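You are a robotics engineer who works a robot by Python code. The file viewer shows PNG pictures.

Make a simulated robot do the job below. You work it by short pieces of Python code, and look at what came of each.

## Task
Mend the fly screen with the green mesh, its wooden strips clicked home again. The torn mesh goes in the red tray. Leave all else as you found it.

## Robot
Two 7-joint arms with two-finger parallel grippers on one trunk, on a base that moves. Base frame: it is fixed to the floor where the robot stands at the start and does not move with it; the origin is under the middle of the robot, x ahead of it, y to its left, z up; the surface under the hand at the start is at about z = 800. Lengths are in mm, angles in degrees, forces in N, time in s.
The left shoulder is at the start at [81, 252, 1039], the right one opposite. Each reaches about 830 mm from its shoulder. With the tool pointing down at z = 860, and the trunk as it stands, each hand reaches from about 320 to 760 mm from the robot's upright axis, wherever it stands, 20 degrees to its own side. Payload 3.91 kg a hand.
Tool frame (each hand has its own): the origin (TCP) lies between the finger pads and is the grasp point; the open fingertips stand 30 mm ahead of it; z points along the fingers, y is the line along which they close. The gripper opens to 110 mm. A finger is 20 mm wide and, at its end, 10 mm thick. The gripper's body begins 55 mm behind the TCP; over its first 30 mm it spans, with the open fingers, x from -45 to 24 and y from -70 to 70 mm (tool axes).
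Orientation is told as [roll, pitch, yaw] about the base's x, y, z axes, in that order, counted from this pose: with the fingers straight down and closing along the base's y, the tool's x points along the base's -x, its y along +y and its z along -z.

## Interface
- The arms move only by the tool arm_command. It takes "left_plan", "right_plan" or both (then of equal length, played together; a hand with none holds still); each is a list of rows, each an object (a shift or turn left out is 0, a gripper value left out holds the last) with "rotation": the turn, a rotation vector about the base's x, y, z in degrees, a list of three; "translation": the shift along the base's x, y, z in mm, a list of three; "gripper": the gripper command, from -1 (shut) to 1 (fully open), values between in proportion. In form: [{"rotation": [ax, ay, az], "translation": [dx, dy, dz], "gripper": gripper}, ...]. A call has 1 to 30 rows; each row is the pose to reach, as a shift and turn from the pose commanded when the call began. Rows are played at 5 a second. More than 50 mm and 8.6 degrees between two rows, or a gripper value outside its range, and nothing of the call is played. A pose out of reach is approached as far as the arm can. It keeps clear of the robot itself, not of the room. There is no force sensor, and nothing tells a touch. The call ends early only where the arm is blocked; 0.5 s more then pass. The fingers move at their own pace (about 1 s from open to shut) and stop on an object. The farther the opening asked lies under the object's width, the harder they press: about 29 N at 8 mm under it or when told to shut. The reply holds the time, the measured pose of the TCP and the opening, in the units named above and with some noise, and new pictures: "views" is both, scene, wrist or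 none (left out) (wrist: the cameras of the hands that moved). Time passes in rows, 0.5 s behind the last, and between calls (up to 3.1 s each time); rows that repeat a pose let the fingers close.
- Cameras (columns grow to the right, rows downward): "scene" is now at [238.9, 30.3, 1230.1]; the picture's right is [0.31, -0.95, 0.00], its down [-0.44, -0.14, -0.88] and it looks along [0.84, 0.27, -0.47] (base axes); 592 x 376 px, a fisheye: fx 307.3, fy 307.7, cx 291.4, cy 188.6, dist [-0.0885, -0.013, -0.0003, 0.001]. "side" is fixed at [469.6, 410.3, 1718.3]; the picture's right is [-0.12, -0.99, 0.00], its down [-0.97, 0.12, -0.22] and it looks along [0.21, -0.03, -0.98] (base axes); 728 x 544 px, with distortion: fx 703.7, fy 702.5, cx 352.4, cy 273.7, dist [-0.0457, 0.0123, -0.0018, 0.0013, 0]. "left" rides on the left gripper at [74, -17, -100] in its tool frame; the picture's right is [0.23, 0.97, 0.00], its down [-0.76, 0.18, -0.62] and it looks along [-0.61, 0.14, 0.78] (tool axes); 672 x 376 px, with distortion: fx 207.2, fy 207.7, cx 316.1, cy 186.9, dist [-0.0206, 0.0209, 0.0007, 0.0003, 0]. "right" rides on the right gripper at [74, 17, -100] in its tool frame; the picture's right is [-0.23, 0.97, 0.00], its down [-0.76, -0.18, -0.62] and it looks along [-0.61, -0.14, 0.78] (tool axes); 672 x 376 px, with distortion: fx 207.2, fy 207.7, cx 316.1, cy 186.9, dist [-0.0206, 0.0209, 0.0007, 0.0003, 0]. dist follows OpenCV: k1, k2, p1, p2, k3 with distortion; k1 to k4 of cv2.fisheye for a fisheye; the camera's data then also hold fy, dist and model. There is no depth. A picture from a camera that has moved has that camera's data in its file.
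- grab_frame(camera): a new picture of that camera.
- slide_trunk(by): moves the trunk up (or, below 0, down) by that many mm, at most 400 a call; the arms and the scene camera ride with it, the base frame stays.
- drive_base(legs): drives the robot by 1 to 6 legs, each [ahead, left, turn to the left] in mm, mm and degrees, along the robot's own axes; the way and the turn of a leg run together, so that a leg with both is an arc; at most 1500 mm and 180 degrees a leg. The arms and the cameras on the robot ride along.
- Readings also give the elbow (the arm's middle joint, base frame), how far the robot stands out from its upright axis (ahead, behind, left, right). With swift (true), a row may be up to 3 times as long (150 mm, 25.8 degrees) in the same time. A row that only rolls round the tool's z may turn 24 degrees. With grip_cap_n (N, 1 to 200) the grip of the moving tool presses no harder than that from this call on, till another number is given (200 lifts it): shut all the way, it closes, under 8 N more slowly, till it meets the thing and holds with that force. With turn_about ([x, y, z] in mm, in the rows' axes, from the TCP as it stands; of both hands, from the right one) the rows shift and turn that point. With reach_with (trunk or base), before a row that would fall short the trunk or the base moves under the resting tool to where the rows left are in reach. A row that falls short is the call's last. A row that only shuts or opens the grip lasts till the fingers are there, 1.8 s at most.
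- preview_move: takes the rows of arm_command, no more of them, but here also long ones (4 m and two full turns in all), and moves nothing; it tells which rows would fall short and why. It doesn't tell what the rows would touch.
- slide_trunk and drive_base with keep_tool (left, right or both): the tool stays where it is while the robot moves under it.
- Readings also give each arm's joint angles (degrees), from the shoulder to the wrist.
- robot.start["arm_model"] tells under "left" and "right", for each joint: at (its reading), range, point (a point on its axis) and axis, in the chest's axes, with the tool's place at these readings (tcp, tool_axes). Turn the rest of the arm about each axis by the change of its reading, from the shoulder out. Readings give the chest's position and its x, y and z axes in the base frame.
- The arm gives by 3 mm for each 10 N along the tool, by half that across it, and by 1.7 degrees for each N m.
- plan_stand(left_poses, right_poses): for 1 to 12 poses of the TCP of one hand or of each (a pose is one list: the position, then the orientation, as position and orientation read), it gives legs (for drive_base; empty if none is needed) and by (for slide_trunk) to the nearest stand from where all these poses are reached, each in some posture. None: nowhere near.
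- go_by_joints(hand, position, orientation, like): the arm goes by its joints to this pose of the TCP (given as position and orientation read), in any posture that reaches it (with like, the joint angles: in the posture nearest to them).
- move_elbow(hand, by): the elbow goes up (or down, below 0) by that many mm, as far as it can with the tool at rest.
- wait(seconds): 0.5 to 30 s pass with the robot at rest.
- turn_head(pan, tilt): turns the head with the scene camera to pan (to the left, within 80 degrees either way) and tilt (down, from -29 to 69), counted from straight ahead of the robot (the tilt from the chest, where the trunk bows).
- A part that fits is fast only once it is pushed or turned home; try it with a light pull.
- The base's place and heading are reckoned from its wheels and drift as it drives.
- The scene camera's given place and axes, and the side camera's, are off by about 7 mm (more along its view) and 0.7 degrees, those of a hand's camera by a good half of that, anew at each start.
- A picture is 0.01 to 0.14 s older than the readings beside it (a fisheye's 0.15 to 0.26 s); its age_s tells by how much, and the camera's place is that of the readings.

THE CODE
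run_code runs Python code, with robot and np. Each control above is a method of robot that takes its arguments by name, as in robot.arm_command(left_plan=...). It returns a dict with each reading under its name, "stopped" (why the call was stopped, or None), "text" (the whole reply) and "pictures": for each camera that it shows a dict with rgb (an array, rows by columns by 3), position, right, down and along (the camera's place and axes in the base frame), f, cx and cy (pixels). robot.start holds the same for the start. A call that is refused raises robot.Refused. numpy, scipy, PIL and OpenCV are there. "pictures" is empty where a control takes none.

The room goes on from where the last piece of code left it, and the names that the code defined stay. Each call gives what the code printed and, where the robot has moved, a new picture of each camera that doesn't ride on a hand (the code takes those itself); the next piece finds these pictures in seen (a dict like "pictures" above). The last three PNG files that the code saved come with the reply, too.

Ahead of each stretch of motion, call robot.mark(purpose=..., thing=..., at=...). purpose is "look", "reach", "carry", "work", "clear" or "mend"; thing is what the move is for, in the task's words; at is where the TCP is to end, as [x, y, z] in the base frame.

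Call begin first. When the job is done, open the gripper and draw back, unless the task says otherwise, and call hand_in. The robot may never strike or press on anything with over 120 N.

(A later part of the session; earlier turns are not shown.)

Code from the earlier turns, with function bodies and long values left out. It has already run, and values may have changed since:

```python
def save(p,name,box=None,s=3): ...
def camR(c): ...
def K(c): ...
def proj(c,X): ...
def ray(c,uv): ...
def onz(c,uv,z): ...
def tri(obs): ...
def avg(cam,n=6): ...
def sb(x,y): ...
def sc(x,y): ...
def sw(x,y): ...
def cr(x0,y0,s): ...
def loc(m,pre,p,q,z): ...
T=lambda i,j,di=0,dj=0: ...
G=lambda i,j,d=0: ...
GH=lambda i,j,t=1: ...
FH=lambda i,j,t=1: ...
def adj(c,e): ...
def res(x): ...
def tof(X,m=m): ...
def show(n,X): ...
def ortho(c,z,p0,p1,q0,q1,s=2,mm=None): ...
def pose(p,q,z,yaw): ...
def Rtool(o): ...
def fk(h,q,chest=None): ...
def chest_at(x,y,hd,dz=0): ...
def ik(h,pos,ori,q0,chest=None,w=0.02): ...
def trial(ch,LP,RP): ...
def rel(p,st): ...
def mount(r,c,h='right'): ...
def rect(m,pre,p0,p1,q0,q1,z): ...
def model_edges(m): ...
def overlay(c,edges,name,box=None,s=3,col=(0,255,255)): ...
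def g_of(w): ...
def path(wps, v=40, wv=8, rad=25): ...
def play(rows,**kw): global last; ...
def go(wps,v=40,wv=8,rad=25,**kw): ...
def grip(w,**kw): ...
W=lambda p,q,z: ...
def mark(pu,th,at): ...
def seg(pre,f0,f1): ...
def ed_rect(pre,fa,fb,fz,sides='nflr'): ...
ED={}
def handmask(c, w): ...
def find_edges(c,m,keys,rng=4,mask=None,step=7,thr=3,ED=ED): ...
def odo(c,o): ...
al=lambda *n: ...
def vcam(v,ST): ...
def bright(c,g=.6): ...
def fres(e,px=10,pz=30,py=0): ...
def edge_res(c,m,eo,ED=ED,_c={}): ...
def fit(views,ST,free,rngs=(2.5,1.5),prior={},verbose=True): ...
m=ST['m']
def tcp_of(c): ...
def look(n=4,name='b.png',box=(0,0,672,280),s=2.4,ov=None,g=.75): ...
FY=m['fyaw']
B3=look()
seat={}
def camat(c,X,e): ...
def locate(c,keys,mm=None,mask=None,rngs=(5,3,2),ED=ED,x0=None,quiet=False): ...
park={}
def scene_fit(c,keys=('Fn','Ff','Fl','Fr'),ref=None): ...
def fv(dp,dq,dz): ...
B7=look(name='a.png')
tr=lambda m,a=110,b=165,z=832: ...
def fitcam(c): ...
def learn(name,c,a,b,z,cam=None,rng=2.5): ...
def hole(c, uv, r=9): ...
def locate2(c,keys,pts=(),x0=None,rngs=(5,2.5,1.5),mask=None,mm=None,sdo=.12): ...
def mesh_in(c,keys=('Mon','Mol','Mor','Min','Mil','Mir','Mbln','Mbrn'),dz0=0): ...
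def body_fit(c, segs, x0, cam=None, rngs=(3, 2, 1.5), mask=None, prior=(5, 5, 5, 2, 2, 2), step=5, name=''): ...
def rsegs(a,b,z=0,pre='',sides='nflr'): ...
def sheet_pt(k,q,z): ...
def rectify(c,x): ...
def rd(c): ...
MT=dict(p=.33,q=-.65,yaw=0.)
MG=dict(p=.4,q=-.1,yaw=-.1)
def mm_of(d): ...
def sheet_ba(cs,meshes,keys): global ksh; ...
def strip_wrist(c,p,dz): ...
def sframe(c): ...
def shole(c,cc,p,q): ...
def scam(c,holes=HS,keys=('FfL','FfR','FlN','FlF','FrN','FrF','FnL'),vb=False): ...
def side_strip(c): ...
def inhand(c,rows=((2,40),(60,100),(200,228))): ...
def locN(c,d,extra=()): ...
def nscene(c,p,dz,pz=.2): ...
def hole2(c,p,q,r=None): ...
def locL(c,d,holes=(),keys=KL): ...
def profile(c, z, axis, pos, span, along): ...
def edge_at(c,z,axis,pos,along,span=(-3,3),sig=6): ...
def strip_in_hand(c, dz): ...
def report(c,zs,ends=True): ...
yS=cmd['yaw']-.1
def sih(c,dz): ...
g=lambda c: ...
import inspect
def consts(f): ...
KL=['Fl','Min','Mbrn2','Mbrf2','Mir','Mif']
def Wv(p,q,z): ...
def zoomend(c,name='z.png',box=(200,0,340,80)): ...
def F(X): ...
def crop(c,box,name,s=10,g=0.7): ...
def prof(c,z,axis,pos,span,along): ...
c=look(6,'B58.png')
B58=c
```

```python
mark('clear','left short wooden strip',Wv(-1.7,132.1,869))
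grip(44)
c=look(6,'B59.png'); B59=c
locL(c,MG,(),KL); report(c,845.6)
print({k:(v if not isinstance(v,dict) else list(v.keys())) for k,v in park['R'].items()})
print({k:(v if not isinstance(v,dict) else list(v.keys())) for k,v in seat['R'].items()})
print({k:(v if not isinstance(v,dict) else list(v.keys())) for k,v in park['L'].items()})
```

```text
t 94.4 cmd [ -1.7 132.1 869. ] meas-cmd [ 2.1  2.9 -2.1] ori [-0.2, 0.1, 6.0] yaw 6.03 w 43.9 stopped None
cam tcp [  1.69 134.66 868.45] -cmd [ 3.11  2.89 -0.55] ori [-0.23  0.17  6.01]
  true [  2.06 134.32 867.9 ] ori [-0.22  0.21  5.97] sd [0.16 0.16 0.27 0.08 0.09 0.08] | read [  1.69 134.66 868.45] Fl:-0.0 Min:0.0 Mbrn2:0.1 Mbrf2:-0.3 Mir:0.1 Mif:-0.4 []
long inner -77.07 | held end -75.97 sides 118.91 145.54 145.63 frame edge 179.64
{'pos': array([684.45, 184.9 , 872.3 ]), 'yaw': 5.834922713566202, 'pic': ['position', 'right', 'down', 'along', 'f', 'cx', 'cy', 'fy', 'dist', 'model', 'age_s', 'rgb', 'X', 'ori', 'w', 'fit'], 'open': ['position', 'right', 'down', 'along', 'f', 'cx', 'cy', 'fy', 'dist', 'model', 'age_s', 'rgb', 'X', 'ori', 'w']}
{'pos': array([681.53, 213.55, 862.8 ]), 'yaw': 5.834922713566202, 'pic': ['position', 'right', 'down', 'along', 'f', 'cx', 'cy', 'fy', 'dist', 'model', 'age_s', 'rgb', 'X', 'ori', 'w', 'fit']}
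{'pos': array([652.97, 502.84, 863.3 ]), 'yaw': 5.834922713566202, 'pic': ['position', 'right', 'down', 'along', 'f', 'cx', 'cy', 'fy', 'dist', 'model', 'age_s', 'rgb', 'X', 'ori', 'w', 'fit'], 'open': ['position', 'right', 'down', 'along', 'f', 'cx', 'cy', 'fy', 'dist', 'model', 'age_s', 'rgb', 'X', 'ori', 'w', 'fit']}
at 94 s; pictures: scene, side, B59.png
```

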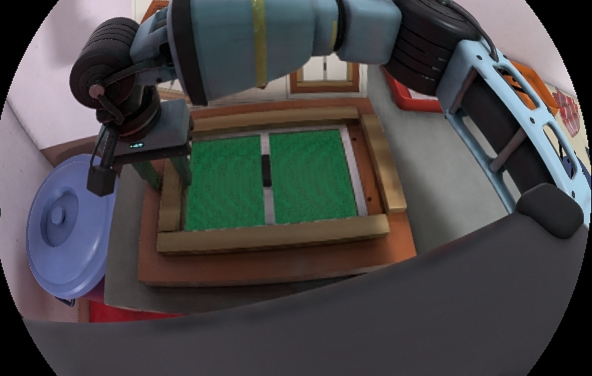

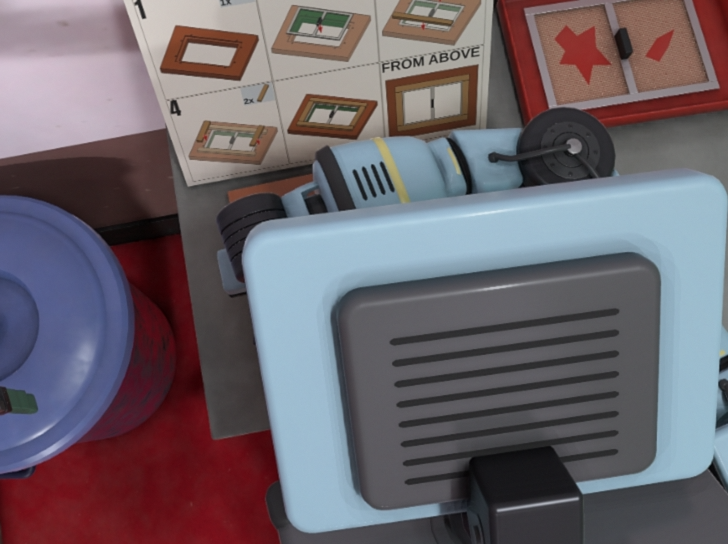

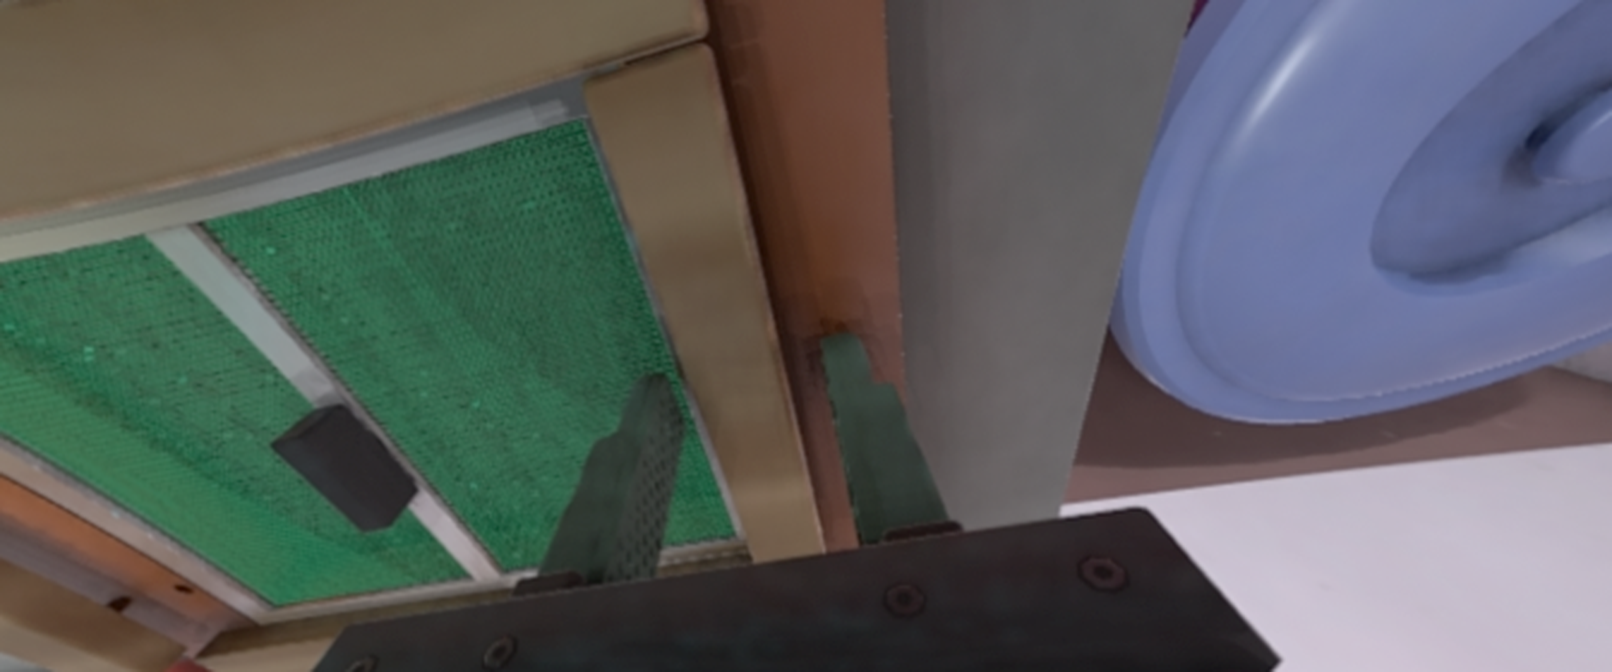

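```python
crop(seat['R']['pic'],(0,0,672,280),'r1.png',2.4,0.75)
crop(park['R']['open'],(0,0,672,280),'r2.png',2.4,0.75)
S59=avg('scene',8)
crop(S59,(320,90,430,260),'s.png',6,0.7)
print(list(ED.keys()))
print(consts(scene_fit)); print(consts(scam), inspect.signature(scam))
print(MT, MG)
```

```text
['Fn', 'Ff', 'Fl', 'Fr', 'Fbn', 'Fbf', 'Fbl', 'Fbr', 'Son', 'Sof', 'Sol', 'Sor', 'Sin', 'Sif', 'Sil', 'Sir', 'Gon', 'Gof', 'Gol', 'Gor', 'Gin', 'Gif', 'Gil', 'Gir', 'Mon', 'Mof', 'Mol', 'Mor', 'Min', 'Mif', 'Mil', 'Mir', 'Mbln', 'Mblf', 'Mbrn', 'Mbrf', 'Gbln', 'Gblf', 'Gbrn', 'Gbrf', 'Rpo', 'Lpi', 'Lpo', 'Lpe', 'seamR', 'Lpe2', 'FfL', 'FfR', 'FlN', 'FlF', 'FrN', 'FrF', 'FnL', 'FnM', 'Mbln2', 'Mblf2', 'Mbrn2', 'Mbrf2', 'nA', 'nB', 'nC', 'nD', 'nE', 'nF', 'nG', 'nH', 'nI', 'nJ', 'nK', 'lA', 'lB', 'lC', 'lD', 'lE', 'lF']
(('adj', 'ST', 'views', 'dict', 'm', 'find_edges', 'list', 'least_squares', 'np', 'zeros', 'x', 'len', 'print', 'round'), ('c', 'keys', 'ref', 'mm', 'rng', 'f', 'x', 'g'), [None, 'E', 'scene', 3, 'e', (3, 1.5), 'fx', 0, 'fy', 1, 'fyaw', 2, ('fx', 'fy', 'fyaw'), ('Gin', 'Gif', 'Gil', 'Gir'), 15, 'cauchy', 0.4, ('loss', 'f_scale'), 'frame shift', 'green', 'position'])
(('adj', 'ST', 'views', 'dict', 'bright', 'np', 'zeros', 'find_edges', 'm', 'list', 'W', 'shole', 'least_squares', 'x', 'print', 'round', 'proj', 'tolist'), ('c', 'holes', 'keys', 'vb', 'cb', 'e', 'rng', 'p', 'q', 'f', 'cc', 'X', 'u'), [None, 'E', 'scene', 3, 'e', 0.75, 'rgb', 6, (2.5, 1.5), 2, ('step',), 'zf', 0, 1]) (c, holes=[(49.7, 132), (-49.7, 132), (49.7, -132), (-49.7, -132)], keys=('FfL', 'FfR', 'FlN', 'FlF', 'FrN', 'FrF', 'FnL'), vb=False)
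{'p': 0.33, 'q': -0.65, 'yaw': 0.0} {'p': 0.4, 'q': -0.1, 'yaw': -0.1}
at 94 s; pictures: r1.png, r2.png, s.png
```

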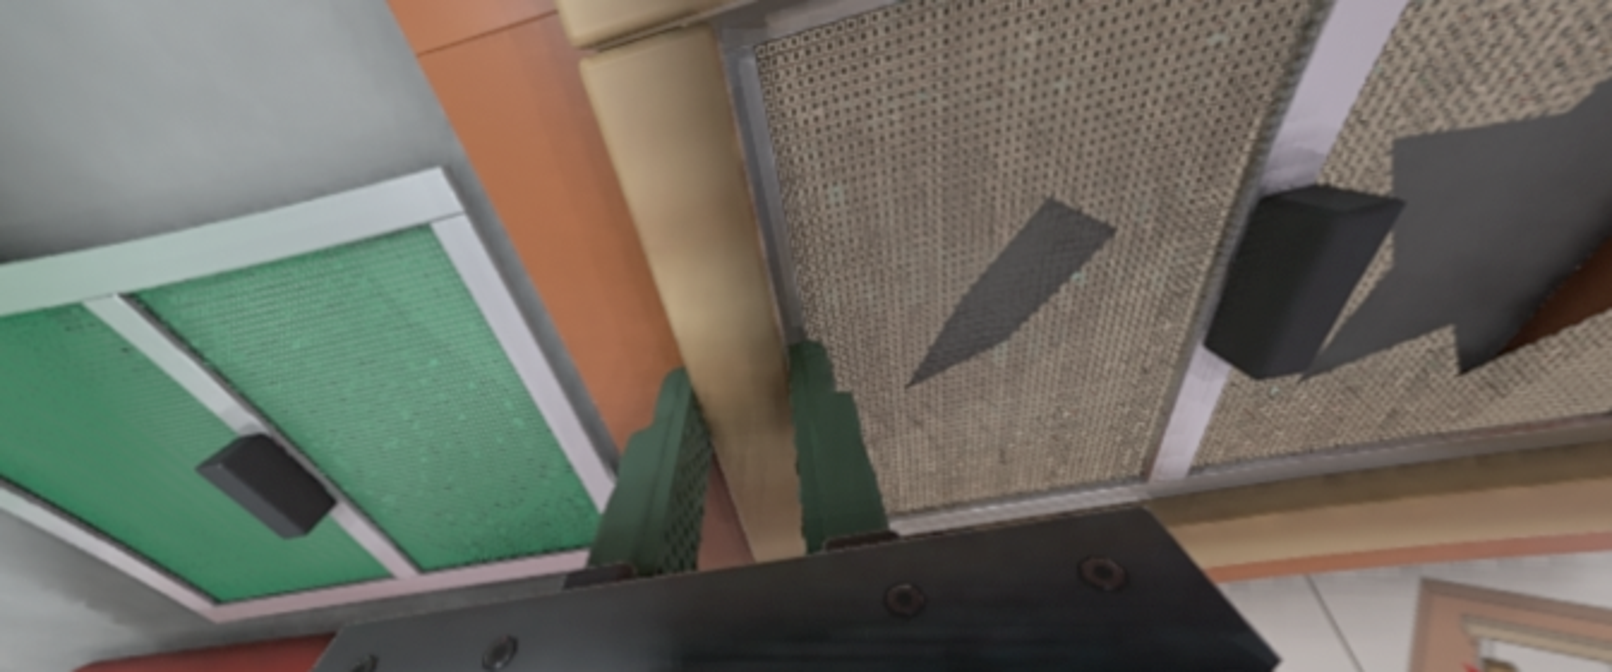

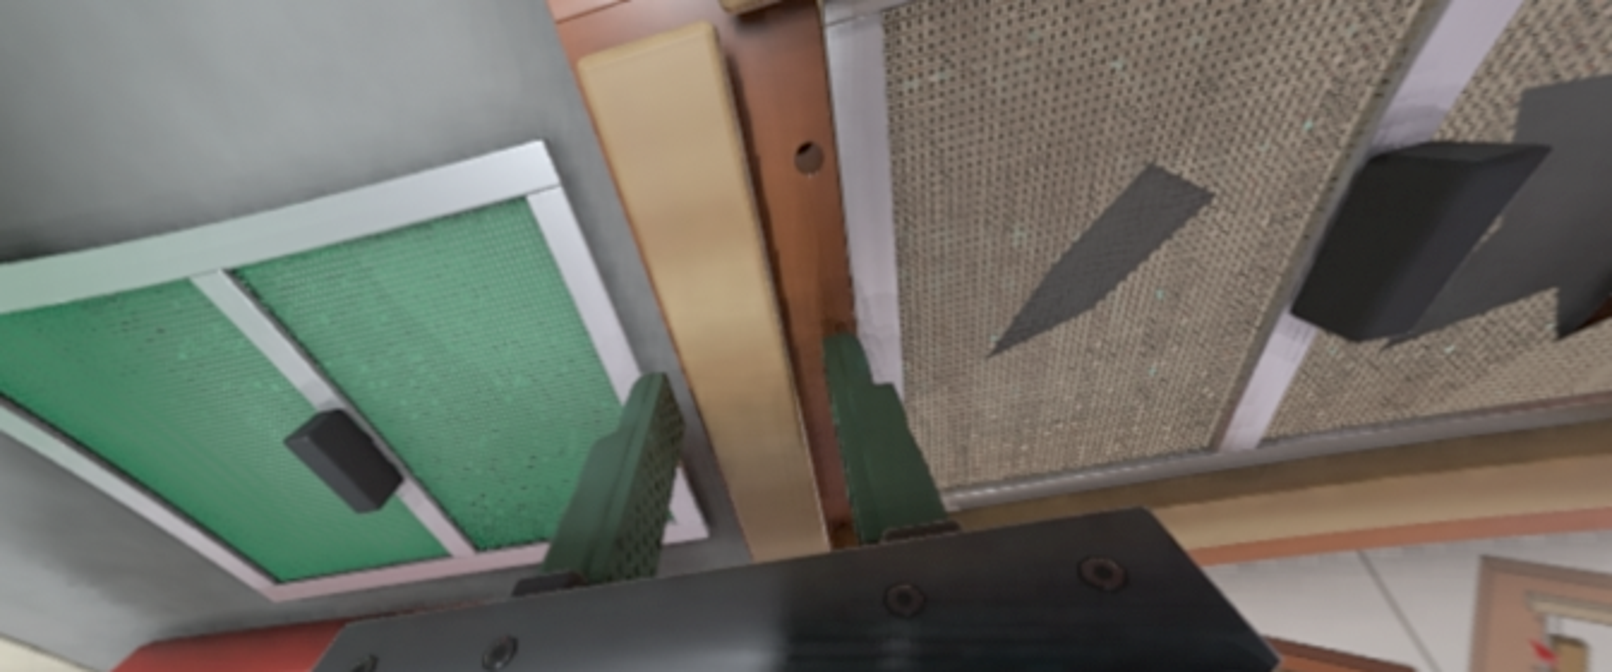

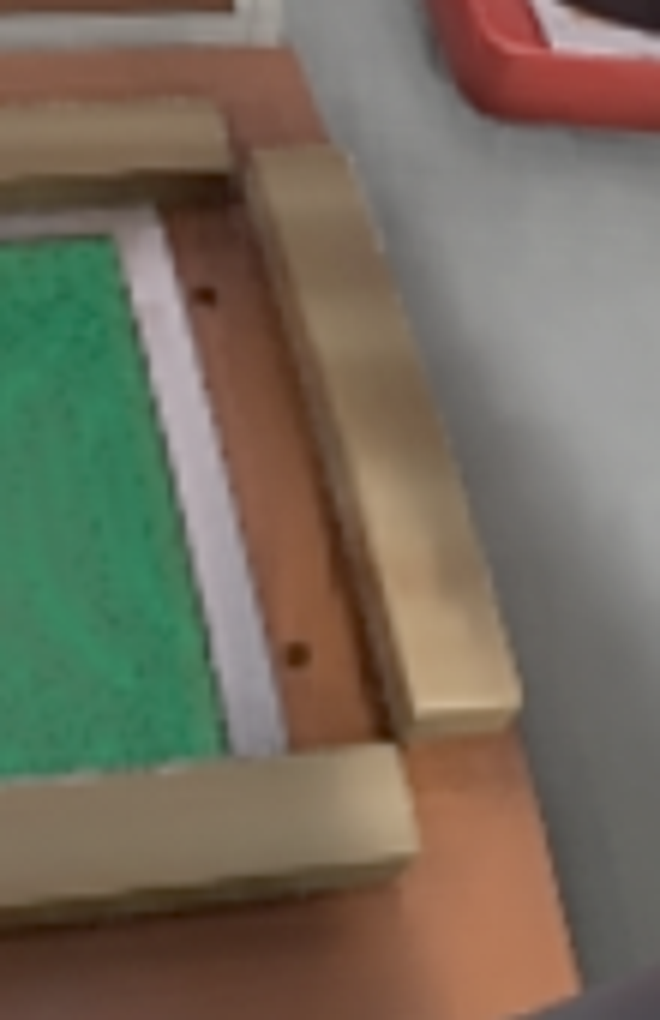

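```python
def reportR(c,zs,qc=-132.0):
    print('long inner',edge_at(c,845,'p',-78.6,(-115,-95),(-2.5,2.5)),
          '| held end',edge_at(c,zs,'p',-78,(qc-9,qc+7),(-3,3)),
          'outer',edge_at(c,zs,'q',qc-13.2,(-70,-40),(-3,3)),edge_at(c,zs,'q',qc-13.2,(-35,-15),(-3,3)),edge_at(c,zs,'q',qc-13.2,(45,75),(-3,3)),
          'inner',edge_at(c,zs,'q',qc+13.2,(-70,-40),(-3,3)),edge_at(c,zs,'q',qc+13.2,(-35,-15),(-3,3)),
          'frame edge',edge_at(c,m['zf'],'q',-179.7,(-70,-10),(-3,3)))
print('B7'); print(F(seat['R']['pic']['X']), seat['R']['pic']['fit'])
reportR(seat['R']['pic'],845.6)
print('park'); print(park['R']['pic']['fit'])
reportR(park['R']['pic'],855.8,-158.6)
po=park['R']['open']
KR=['Fr','Min','Mif','Mir','Mor','Mbrn2','Mbrf2','Mbln2','Mblf2']
try:
    locL(po,MT,[(-49.7,-132)],['Fr','Min','Mif','Mir','Mbln2','Mblf2'])
    reportR(po,855.8,-158.6)
except Exception as e: print(e)
for k in ['Fr','Min','Mif','Mir','Mil','Mor','Mbrn2','Mbrf2','Mbln2','Mblf2','seamR','Rpo','Sin','Sif']: print(k,ED[k])
```

```text
B7
[   1.98 -131.91  862.89] [685.06 212.7  862.65   0.03  -0.19   6.  ]
long inner nan | held end nan outer -144.53 -144.68 -145.2 inner -116.35 -118.36 frame edge -179.85
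park
[687.34 186.05 872.62   0.04  -0.23   5.95]
long inner nan | held end -77.59 outer -171.05 -171.17 -171.96 inner -145.09 -145.23 frame edge -178.17
  true [   2.63 -159.05  871.7 ] ori [ 0.11 -0.21  5.98] sd [0.5  0.18 0.33 0.09 0.09 0.08] | read [   1.28 -157.85  871.2 ] Fr:-0.5 Mif:0.0 Mir:0.2 Mbln2:-0.9 Mblf2:-0.2 []
     holes [[-49.31, -132.6]]
long inner nan | held end nan outer -171.45 -171.56 -172.25 inner -145.44 -145.63 frame edge -178.57
Fr <function ed_rect.<locals>.<lambda> at 0x7fc6cc90e340>
Min <function ed_rect.<locals>.<lambda> at 0x7fc6cc948f40>
Mif <function ed_rect.<locals>.<lambda> at 0x7fc6cc949580>
Mir <function ed_rect.<locals>.<lambda> at 0x7fc6cc948fe0>
Mil <function ed_rect.<locals>.<lambda> at 0x7fc6cc9491c0>
Mor <function ed_rect.<locals>.<lambda> at 0x7fc6cc949440>
Mbrn2 <function <lambda> at 0x7fc6cd1a8a40>
Mbrf2 <function <lambda> at 0x7fc6cd1aafc0>
Mbln2 <function <lambda> at 0x7fc6cd1aa3e0>
Mblf2 <function <lambda> at 0x7fc6cd1a8860>
seamR <function learn.<locals>.<lambda> at 0x7fc6cc949b20>
Rpo <function learn.<locals>.<lambda> at 0x7fc6cc94a2a0>
Sin <function ed_rect.<locals>.<lambda> at 0x7fc6cc90f060>
Sif <function ed_rect.<locals>.<lambda> at 0x7fc6cc90f100>
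at 94 s; pictures: none, as the robot has not moved
```

```python
gR=Wv(-3.3,-159.3,876.6)
wps=[(Wv(-1.7,132.1,906),yS-0.1,44),(Wv(-3.3,-159.3,906),FY,44),(gR,FY,44)]
rows=path(wps,v=40,rad=22)
for r_ in rows: print(F(r_[:3]).round(1), r_[3:].round(1))
```

```text
[ -1.7 132.1 875.5] [ 6. 44.]
[ -1.7 131.7 893.4] [ 6. 44.]
[ -1.8 108.2 906. ] [ 6. 44.]
[ -2.   74.2 906. ] [ 6. 44.]
[ -2.2  40.2 906. ] [ 6. 44.]
[ -2.4   6.2 906. ] [ 5.9 44. ]
[ -2.6 -27.8 906. ] [ 5.9 44. ]
[ -2.8 -61.8 906. ] [ 5.9 44. ]
[ -3.  -95.8 906. ] [ 5.9 44. ]
[  -3.1 -129.7  906. ] [ 5.9 44. ]
[  -3.3 -157.   899.8] [ 5.8 44. ]
[  -3.3 -159.3  882.8] [ 5.8 44. ]
[  -3.3 -159.3  876.6] [ 5.8 44. ]
at 94 s; pictures: none, as the robot has not moved
```

```python
mark('reach','right short wooden strip',gR)
play(rows)
c=look(6,'B60.png'); B60=c
KR=['Fr','Min','Mif','Mir','Mbln2','Mblf2']
locL(c,MG,[(-49.7,-132)],KR); reportR(c,856.3,-158.6)
```

```text
t 97.3 cmd [  -3.3 -159.3  876.6] meas-cmd [ 0.1 -1.8 -1.4] ori [-0.1, 0.1, 6.0] yaw 5.83 w 43.9 stopped None
cam tcp [  -2.54 -158.44  875.45] -cmd [ 0.67  0.93 -1.15] ori [-0.17  0.23  6.09]
  true [  -2.08 -158.86  877.84] ori [-0.21  0.25  6.06] sd [0.5  0.18 0.26 0.09 0.09 0.08] | read [  -2.54 -158.44  875.45] Fr:0.2 Mif:-0.0 Mir:-0.2 Mbln2:0.1 Mblf2:0.1 []
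     holes [[-49.59, -131.81]]
long inner nan | held end -77.6 outer -172.52 -171.06 -171.7 inner -144.76 -144.94 frame edge -177.88
at 97 s; pictures: scene, side, B60.png
```

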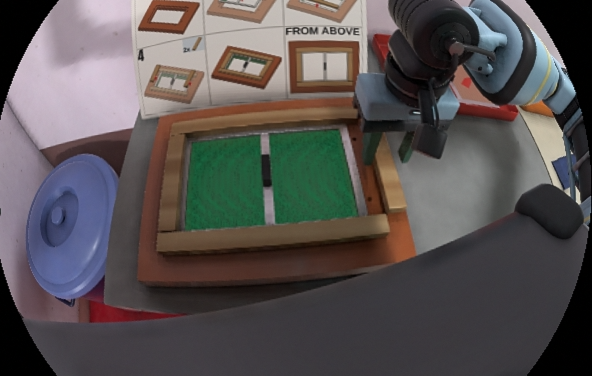

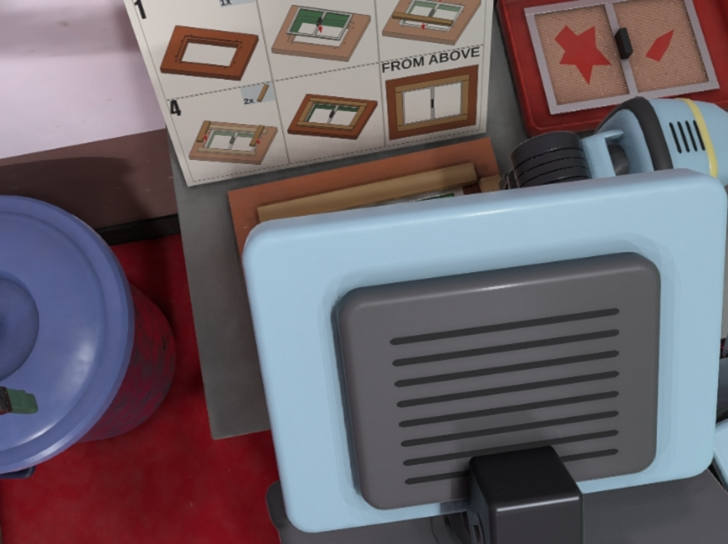

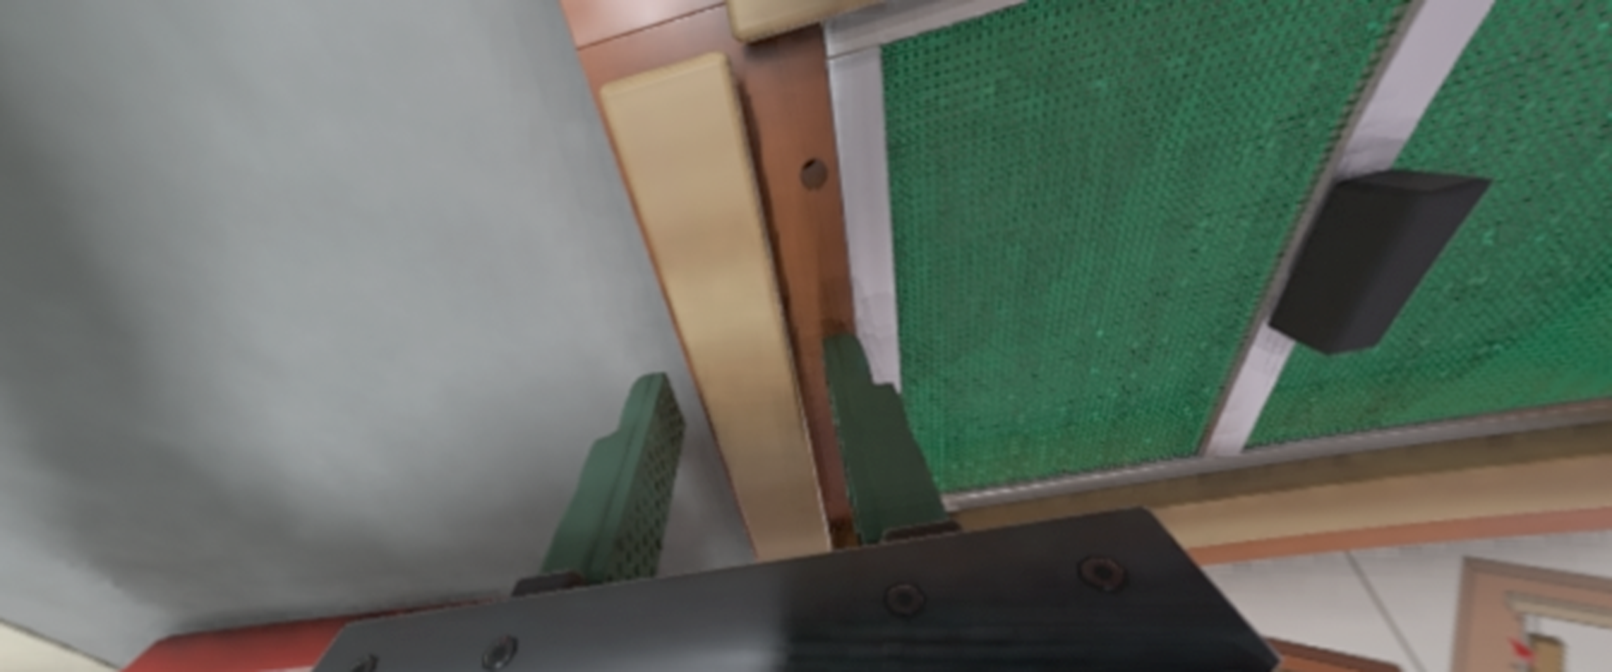

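```python
print('B60',sih(B60,3.5)); print('B58',sih(B58,3.5)); print('B7',sih(B7,3.5)); print('B3',sih(B3,3.5)); print('parkR',sih(park['R']['pic'],3.5), sih(po,3.5))
locL(B60,MG,[(-49.7,-132)],['Min','Mif','Mir','Mor','Mbln2','Mblf2','Mbrn2','Mbrf2'])
locL(B60,MG,[(-49.7,-132)],['Mif','Mir','Mor','Mbrn2','Mbrf2','seamR'])
locL(B60,MG,[(-49.7,-132)],['Mif','Mir','Mil','Mbrn2','Mbrf2','Mbln2','Mblf2'])
reportR(B60,856.3,-158.6)
```

```text
B60 [(-11.54, 14.41), (-11.74, 14.32), (-14.16, 14.41)]
B58 [(-13.21, 13.44), (-13.35, 13.54), (-13.4, 13.44)]
B7 [(-13.65, 13.52), (-13.81, 13.39), (-14.28, 13.52)]
B3 [(-13.83, 13.45), (-13.98, 13.45), (-14.38, 13.45)]
parkR [(-13.61, 13.47), (-13.67, 13.33), (-14.37, 13.47)] [(-13.88, 13.48), (-13.9, 13.36), (-14.44, 13.48)]
  true [  -1.88 -158.78  877.49] ori [-0.16  0.22  6.09] sd [0.51 0.18 0.35 0.09 0.09 0.08] | read [  -2.54 -158.44  875.45] Mif:-0.0 Mir:-0.2 Mor:0.2 Mbln2:-0.1 Mblf2:0.1 Mbrn2:0.1 Mbrf2:-0.2 []
     holes [[-49.43, -131.73]]
  true [  -1.84 -158.76  877.46] ori [-0.16  0.21  6.09] sd [0.53 0.18 0.37 0.09 0.09 0.08] | read [  -2.54 -158.44  875.45] Mif:-0.0 Mir:-0.2 Mor:0.2 Mbrn2:0.1 Mbrf2:-0.2 []
     holes [[-49.4, -131.73]]
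  true [  -1.77 -158.65  877.32] ori [-0.15  0.22  6.08] sd [0.52 0.21 0.38 0.09 0.09 0.08] | read [  -2.54 -158.44  875.45] Mif:-0.0 Mir:0.0 Mbrn2:0.1 Mbrf2:-0.2 Mbln2:-0.1 Mblf2:0.1 []
     holes [[-49.36, -131.59]]
long inner nan | held end -77.27 outer -172.14 -170.68 -171.31 inner -144.53 -144.69 frame edge -177.54
at 97 s; pictures: none, as the robot has not moved
```

```python
gR=Wv(-3.3,-158.4,875.2)
mark('reach','right short wooden strip',gR)
play([np.r_[gR,FY-0.05,34],np.r_[gR,FY-0.05,10]])
c=look(6,'B61.png'); B61=c
KR=['Mif','Mir','Mor','Mbln2','Mblf2','Mbrn2','Mbrf2']
locL(c,MG,[(-49.7,-132)],KR); reportR(c,855.7,-158.6); print(sih(c,3.5))
```

```text
t 98.0 cmd [  -3.3 -158.4  875.2] meas-cmd [ 0.3 -0.6 -1.4] ori [-0.1, 0.1, 6.0] yaw 5.78 w 24.7 stopped None
cam tcp [  -2.45 -157.27  874.45] -cmd [ 0.73  1.21 -0.75] ori [-0.02  0.12  6.15]
  true [  -1.47 -157.79  875.35] ori [0.02 0.13 6.11] sd [0.48 0.17 0.34 0.09 0.09 0.08] | read [  -2.45 -157.27  874.45] Mif:0.0 Mir:-0.2 Mor:0.2 Mbln2:-0.2 Mblf2:0.2 Mbrn2:0.1 Mbrf2:-0.1 []
     holes [[-49.41, -131.69]]
long inner nan | held end -77.32 outer -172.13 -170.65 -171.32 inner -144.43 -144.53 frame edge -177.56
[(-12.88, 13.6), (-13.04, 13.51), (-14.19, 13.6)]
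at 98 s; pictures: scene, side, B61.png
```

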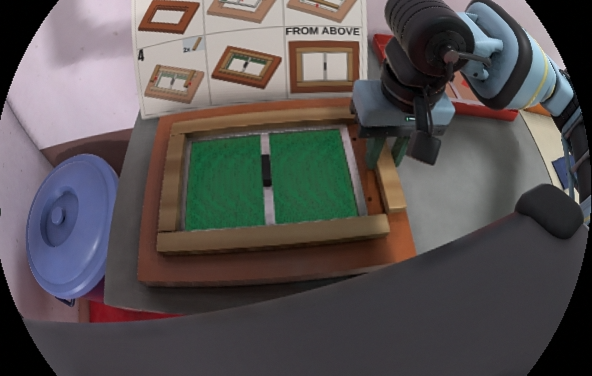

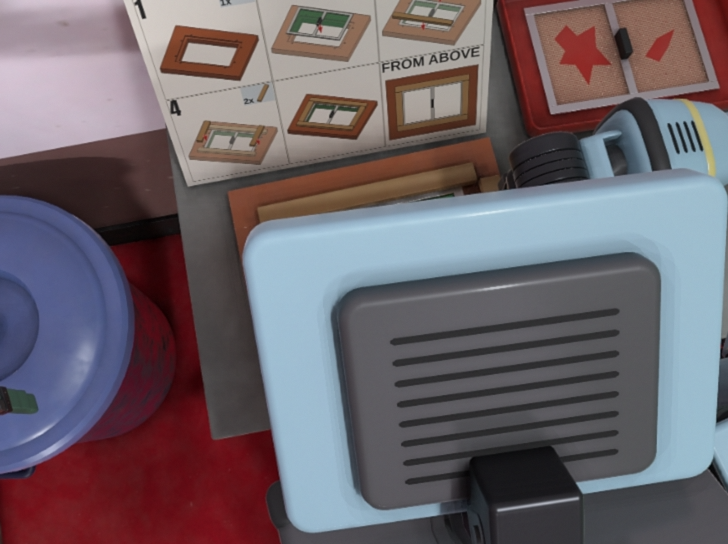

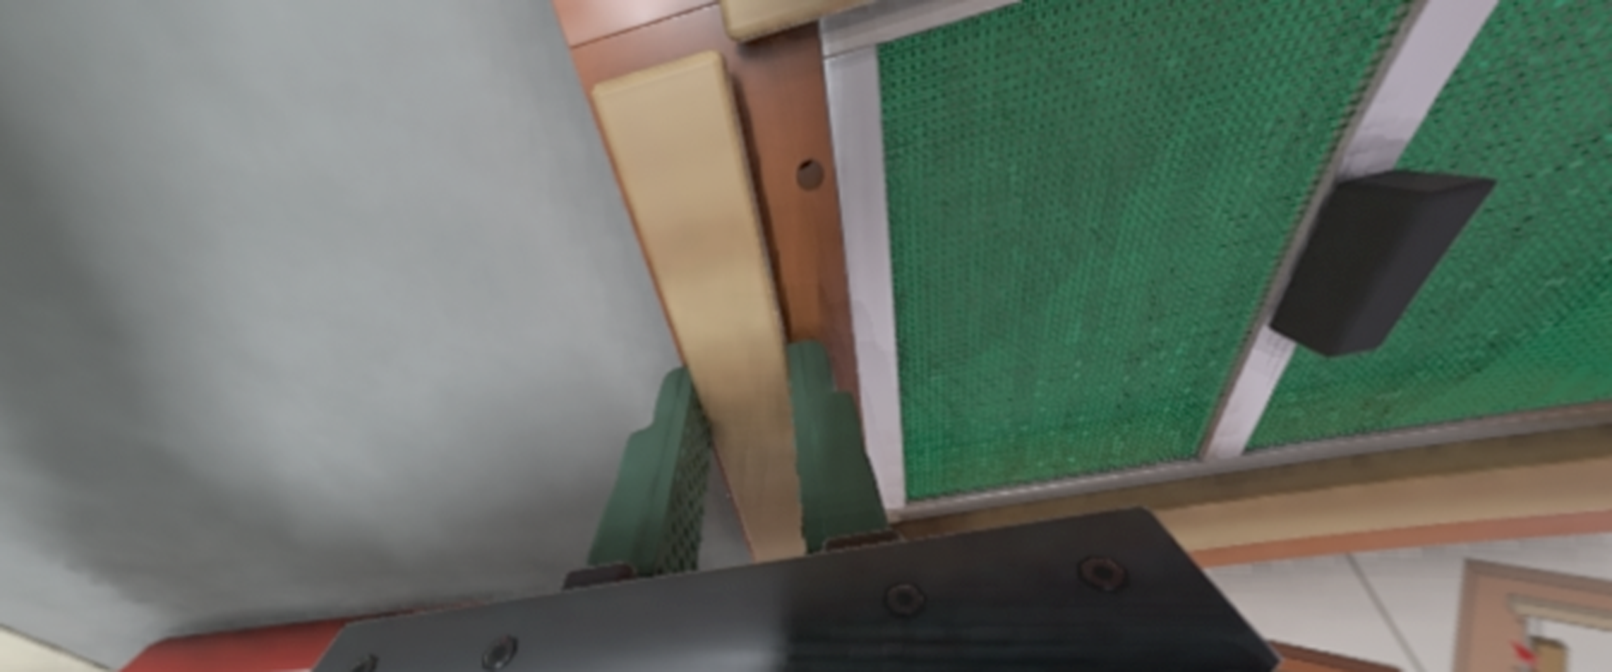

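```python
def pprof(c,z,along,pos=-78.5,span=(-4,4),step=3):
    o=profile(c,z,'p',pos,span,along)
    return o[0],o[1]
for nm,c_,z_,al in [('B61 long',B61,845.0,(-141,-133)),('B61 held',B61,855.0,(-166,-150)),('B7',B7,845.0,(-141,-125)),('park long',park['R']['pic'],845.0,(-141,-137)),('park held',park['R']['pic'],855.0,(-166,-150))]:
    s_,pr=pprof(c_,z_,al)
    print(nm, edge_at(c_,z_,'p',-78,al,(-2.5,2.5)))
    print('  ',' '.join('%.1f:%.0f'%(a_,b_) for a_,b_ in zip(s_[::5],pr.sum(1)[::5]) if b_==b_))
crop(B61,(230,0,370,80),'z.png',10)
crop(B7,(230,0,370,80),'z7.png',10)
```

```text
B61 long -77.56
   -81.5:440 -81.2:438 -81.0:437 -80.8:438 -80.5:440 -80.3:443 -80.0:438 -79.8:422 -79.5:402 -79.3:385 -79.0:370 -78.8:352 -78.5:329 -78.3:304 -78.0:283 -77.8:255 -77.5:195 -77.3:134 -77.0:102 -76.8:105 -76.5:118 -76.3:130 -76.0:143 -75.8:155 -75.5:167 -75.3:179 -75.0:190 -74.8:203
B61 held -77.34
   -82.5:466 -82.2:460 -82.0:456 -81.8:454 -81.5:451 -81.2:447 -81.0:443 -80.8:439 -80.5:436 -80.3:433 -80.0:430 -79.8:425 -79.5:421 -79.3:418 -79.0:414 -78.8:410 -78.5:405 -78.3:400 -78.0:396 -77.8:401 -77.5:424 -77.3:452 -77.0:469 -76.8:480 -76.5:489 -76.3:497 -76.0:506 -75.8:509 -75.5:502 -75.3:497 -75.0:497 -74.8:499
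B7 -79.32
   -80.8:420 -80.5:413 -80.3:397 -80.0:379 -79.8:359 -79.5:334 -79.3:301 -79.0:261 -78.8:229 -78.5:234 -78.3:267 -78.0:271 -77.8:239 -77.5:236 -77.3:283 -77.0:319 -76.8:341 -76.5:355 -76.3:370 -76.0:387 -75.8:397 -75.5:395 -75.3:393 -75.0:395 -74.8:396
park long nan
   -78.5:260 -78.3:257 -78.0:226 -77.8:157 -77.5:94 -77.3:71 -77.0:78 -76.8:85 -76.5:94 -76.3:112 -76.0:135 -75.8:159 -75.5:183 -75.3:205 -75.0:225 -74.8:243
park held -77.59
   -80.8:479 -80.5:475 -80.3:470 -80.0:465 -79.8:461 -79.5:457 -79.3:453 -79.0:448 -78.8:443 -78.5:438 -78.3:434 -78.0:438 -77.8:453 -77.5:467 -77.3:479 -77.0:487 -76.8:496 -76.5:505 -76.3:512 -76.0:507 -75.8:502 -75.5:503 -75.3:506 -75.0:507 -74.8:508
at 98 s; pictures: z.png, z7.png
```

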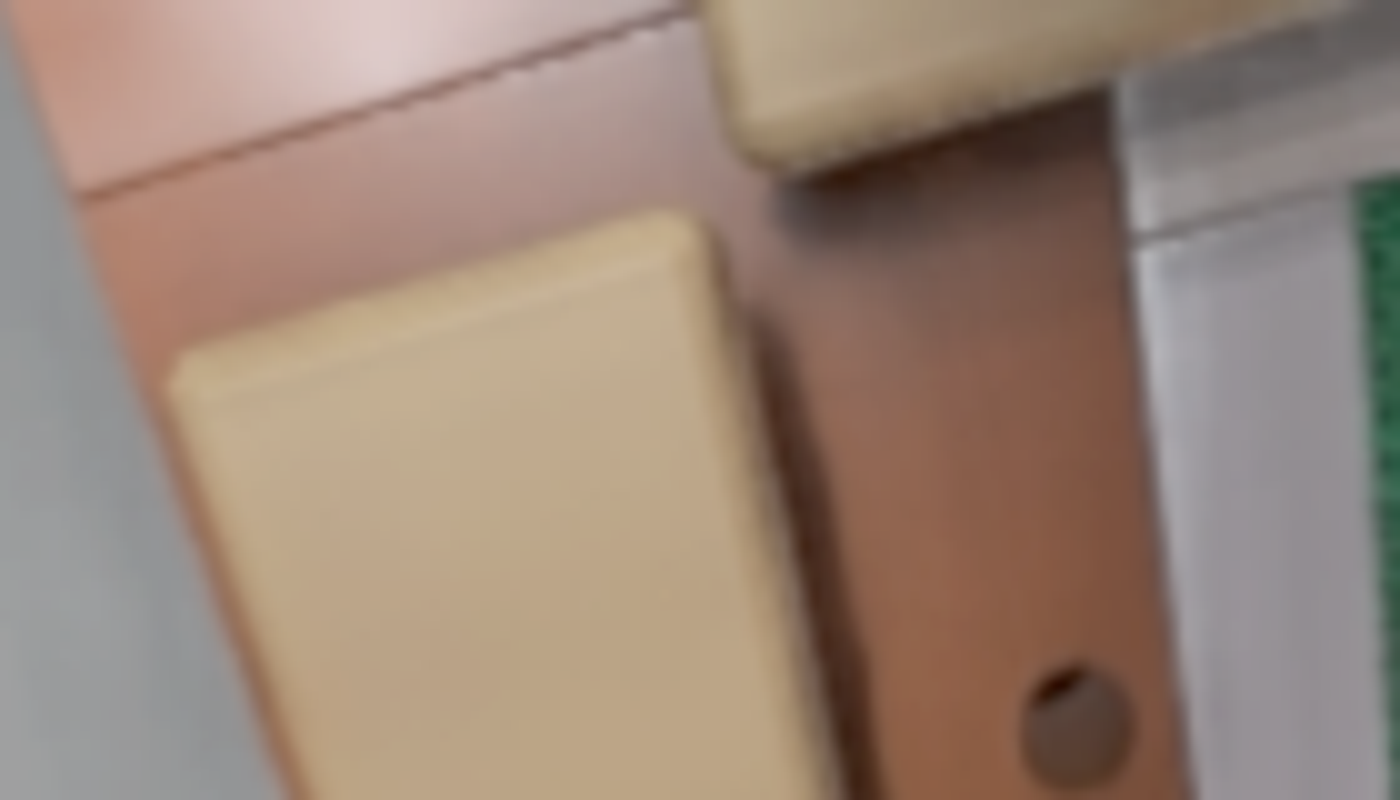

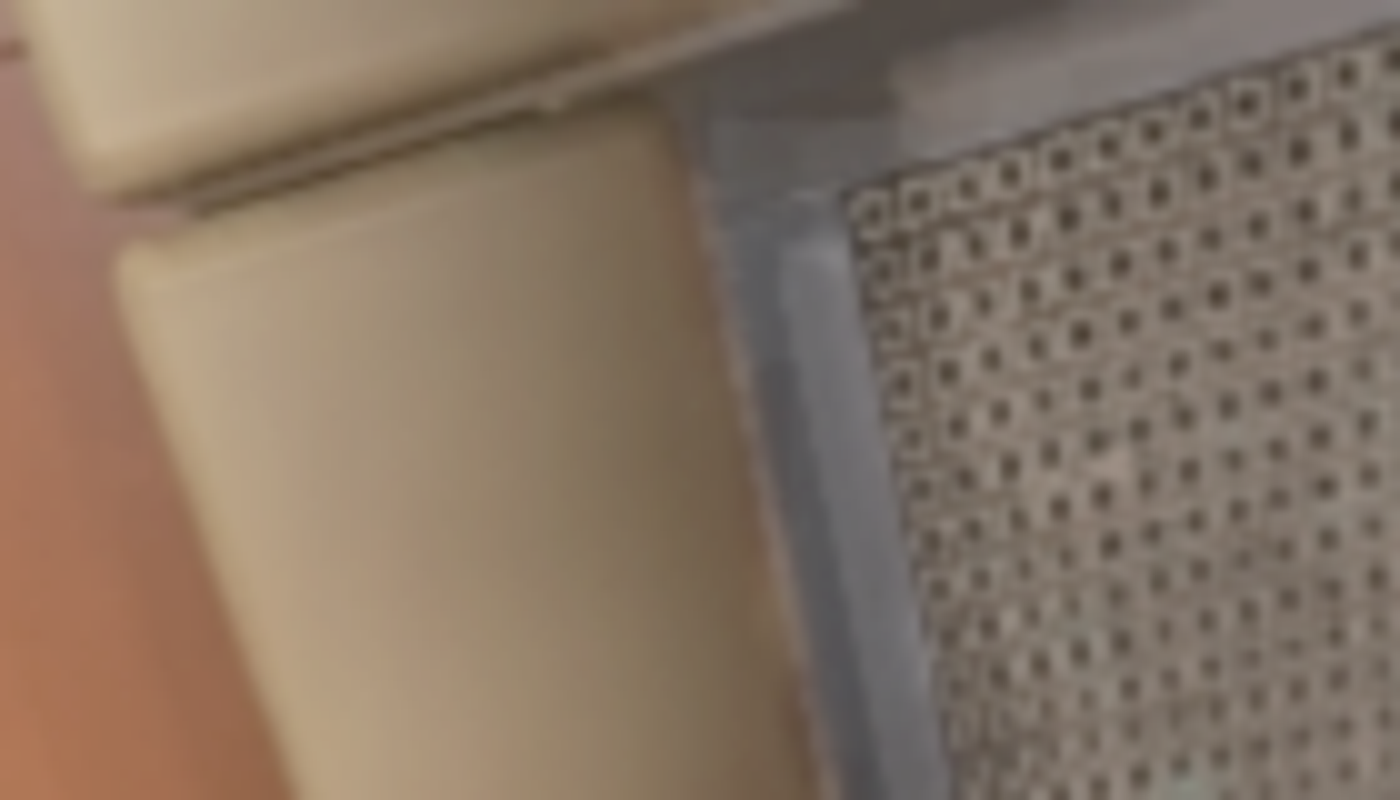

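```python
yR=FY-0.1
hv=Wv(-2.7,-132.0,881.6)
mark('carry','right short wooden strip',Wv(-2.7,-132.0,865.5))
rows=[np.r_[Wv(-3.2,-158.4,880.0),yR,10],np.r_[Wv(-3.0,-156.5,884.5),yR,10],np.r_[Wv(-2.8,-145,885.5),yR,10],np.r_[Wv(-2.7,-134.0,884.5),yR,10],np.r_[hv,yR,10]]
play(rows)
c=look(6,'B62.png'); B62=c
KR=['Fr','Min','Mif','Mir','Mbln2','Mblf2','Mbrn2','Mbrf2']
locL(c,MG,(),KR); reportR(c,861.5); print(sih(c,3.5))
crop(B62,(230,0,370,80),'z.png',10)
```

```text
t 99.3 cmd [  -2.7 -132.   881.6] meas-cmd [ 0.6  1.1 -2. ] ori [0.0, 0.0, 5.5] yaw 5.73 w 24.7 stopped None
cam tcp [  -1.93 -131.59  879.29] -cmd [ 0.72  0.49 -2.31] ori [-0.17  0.2   5.6 ]
  true [  -2.4  -131.09  881.08] ori [-0.11  0.11  5.51] sd [0.17 0.17 0.19 0.09 0.08 0.07] | read [  -1.93 -131.59  879.29] Fr:-0.0 Min:-0.2 Mif:0.5 Mir:-0.5 Mbln2:0.2 Mblf2:0.1 Mbrn2:0.2 Mbrf2:-0.1 []
long inner nan | held end -78.61 outer -143.48 -143.82 -145.2 inner -117.97 -118.62 frame edge -179.76
[(-12.95, 12.8), (-13.14, 12.63), (-14.05, 12.8)]
at 99 s; pictures: scene, side, B62.png, z.png
```

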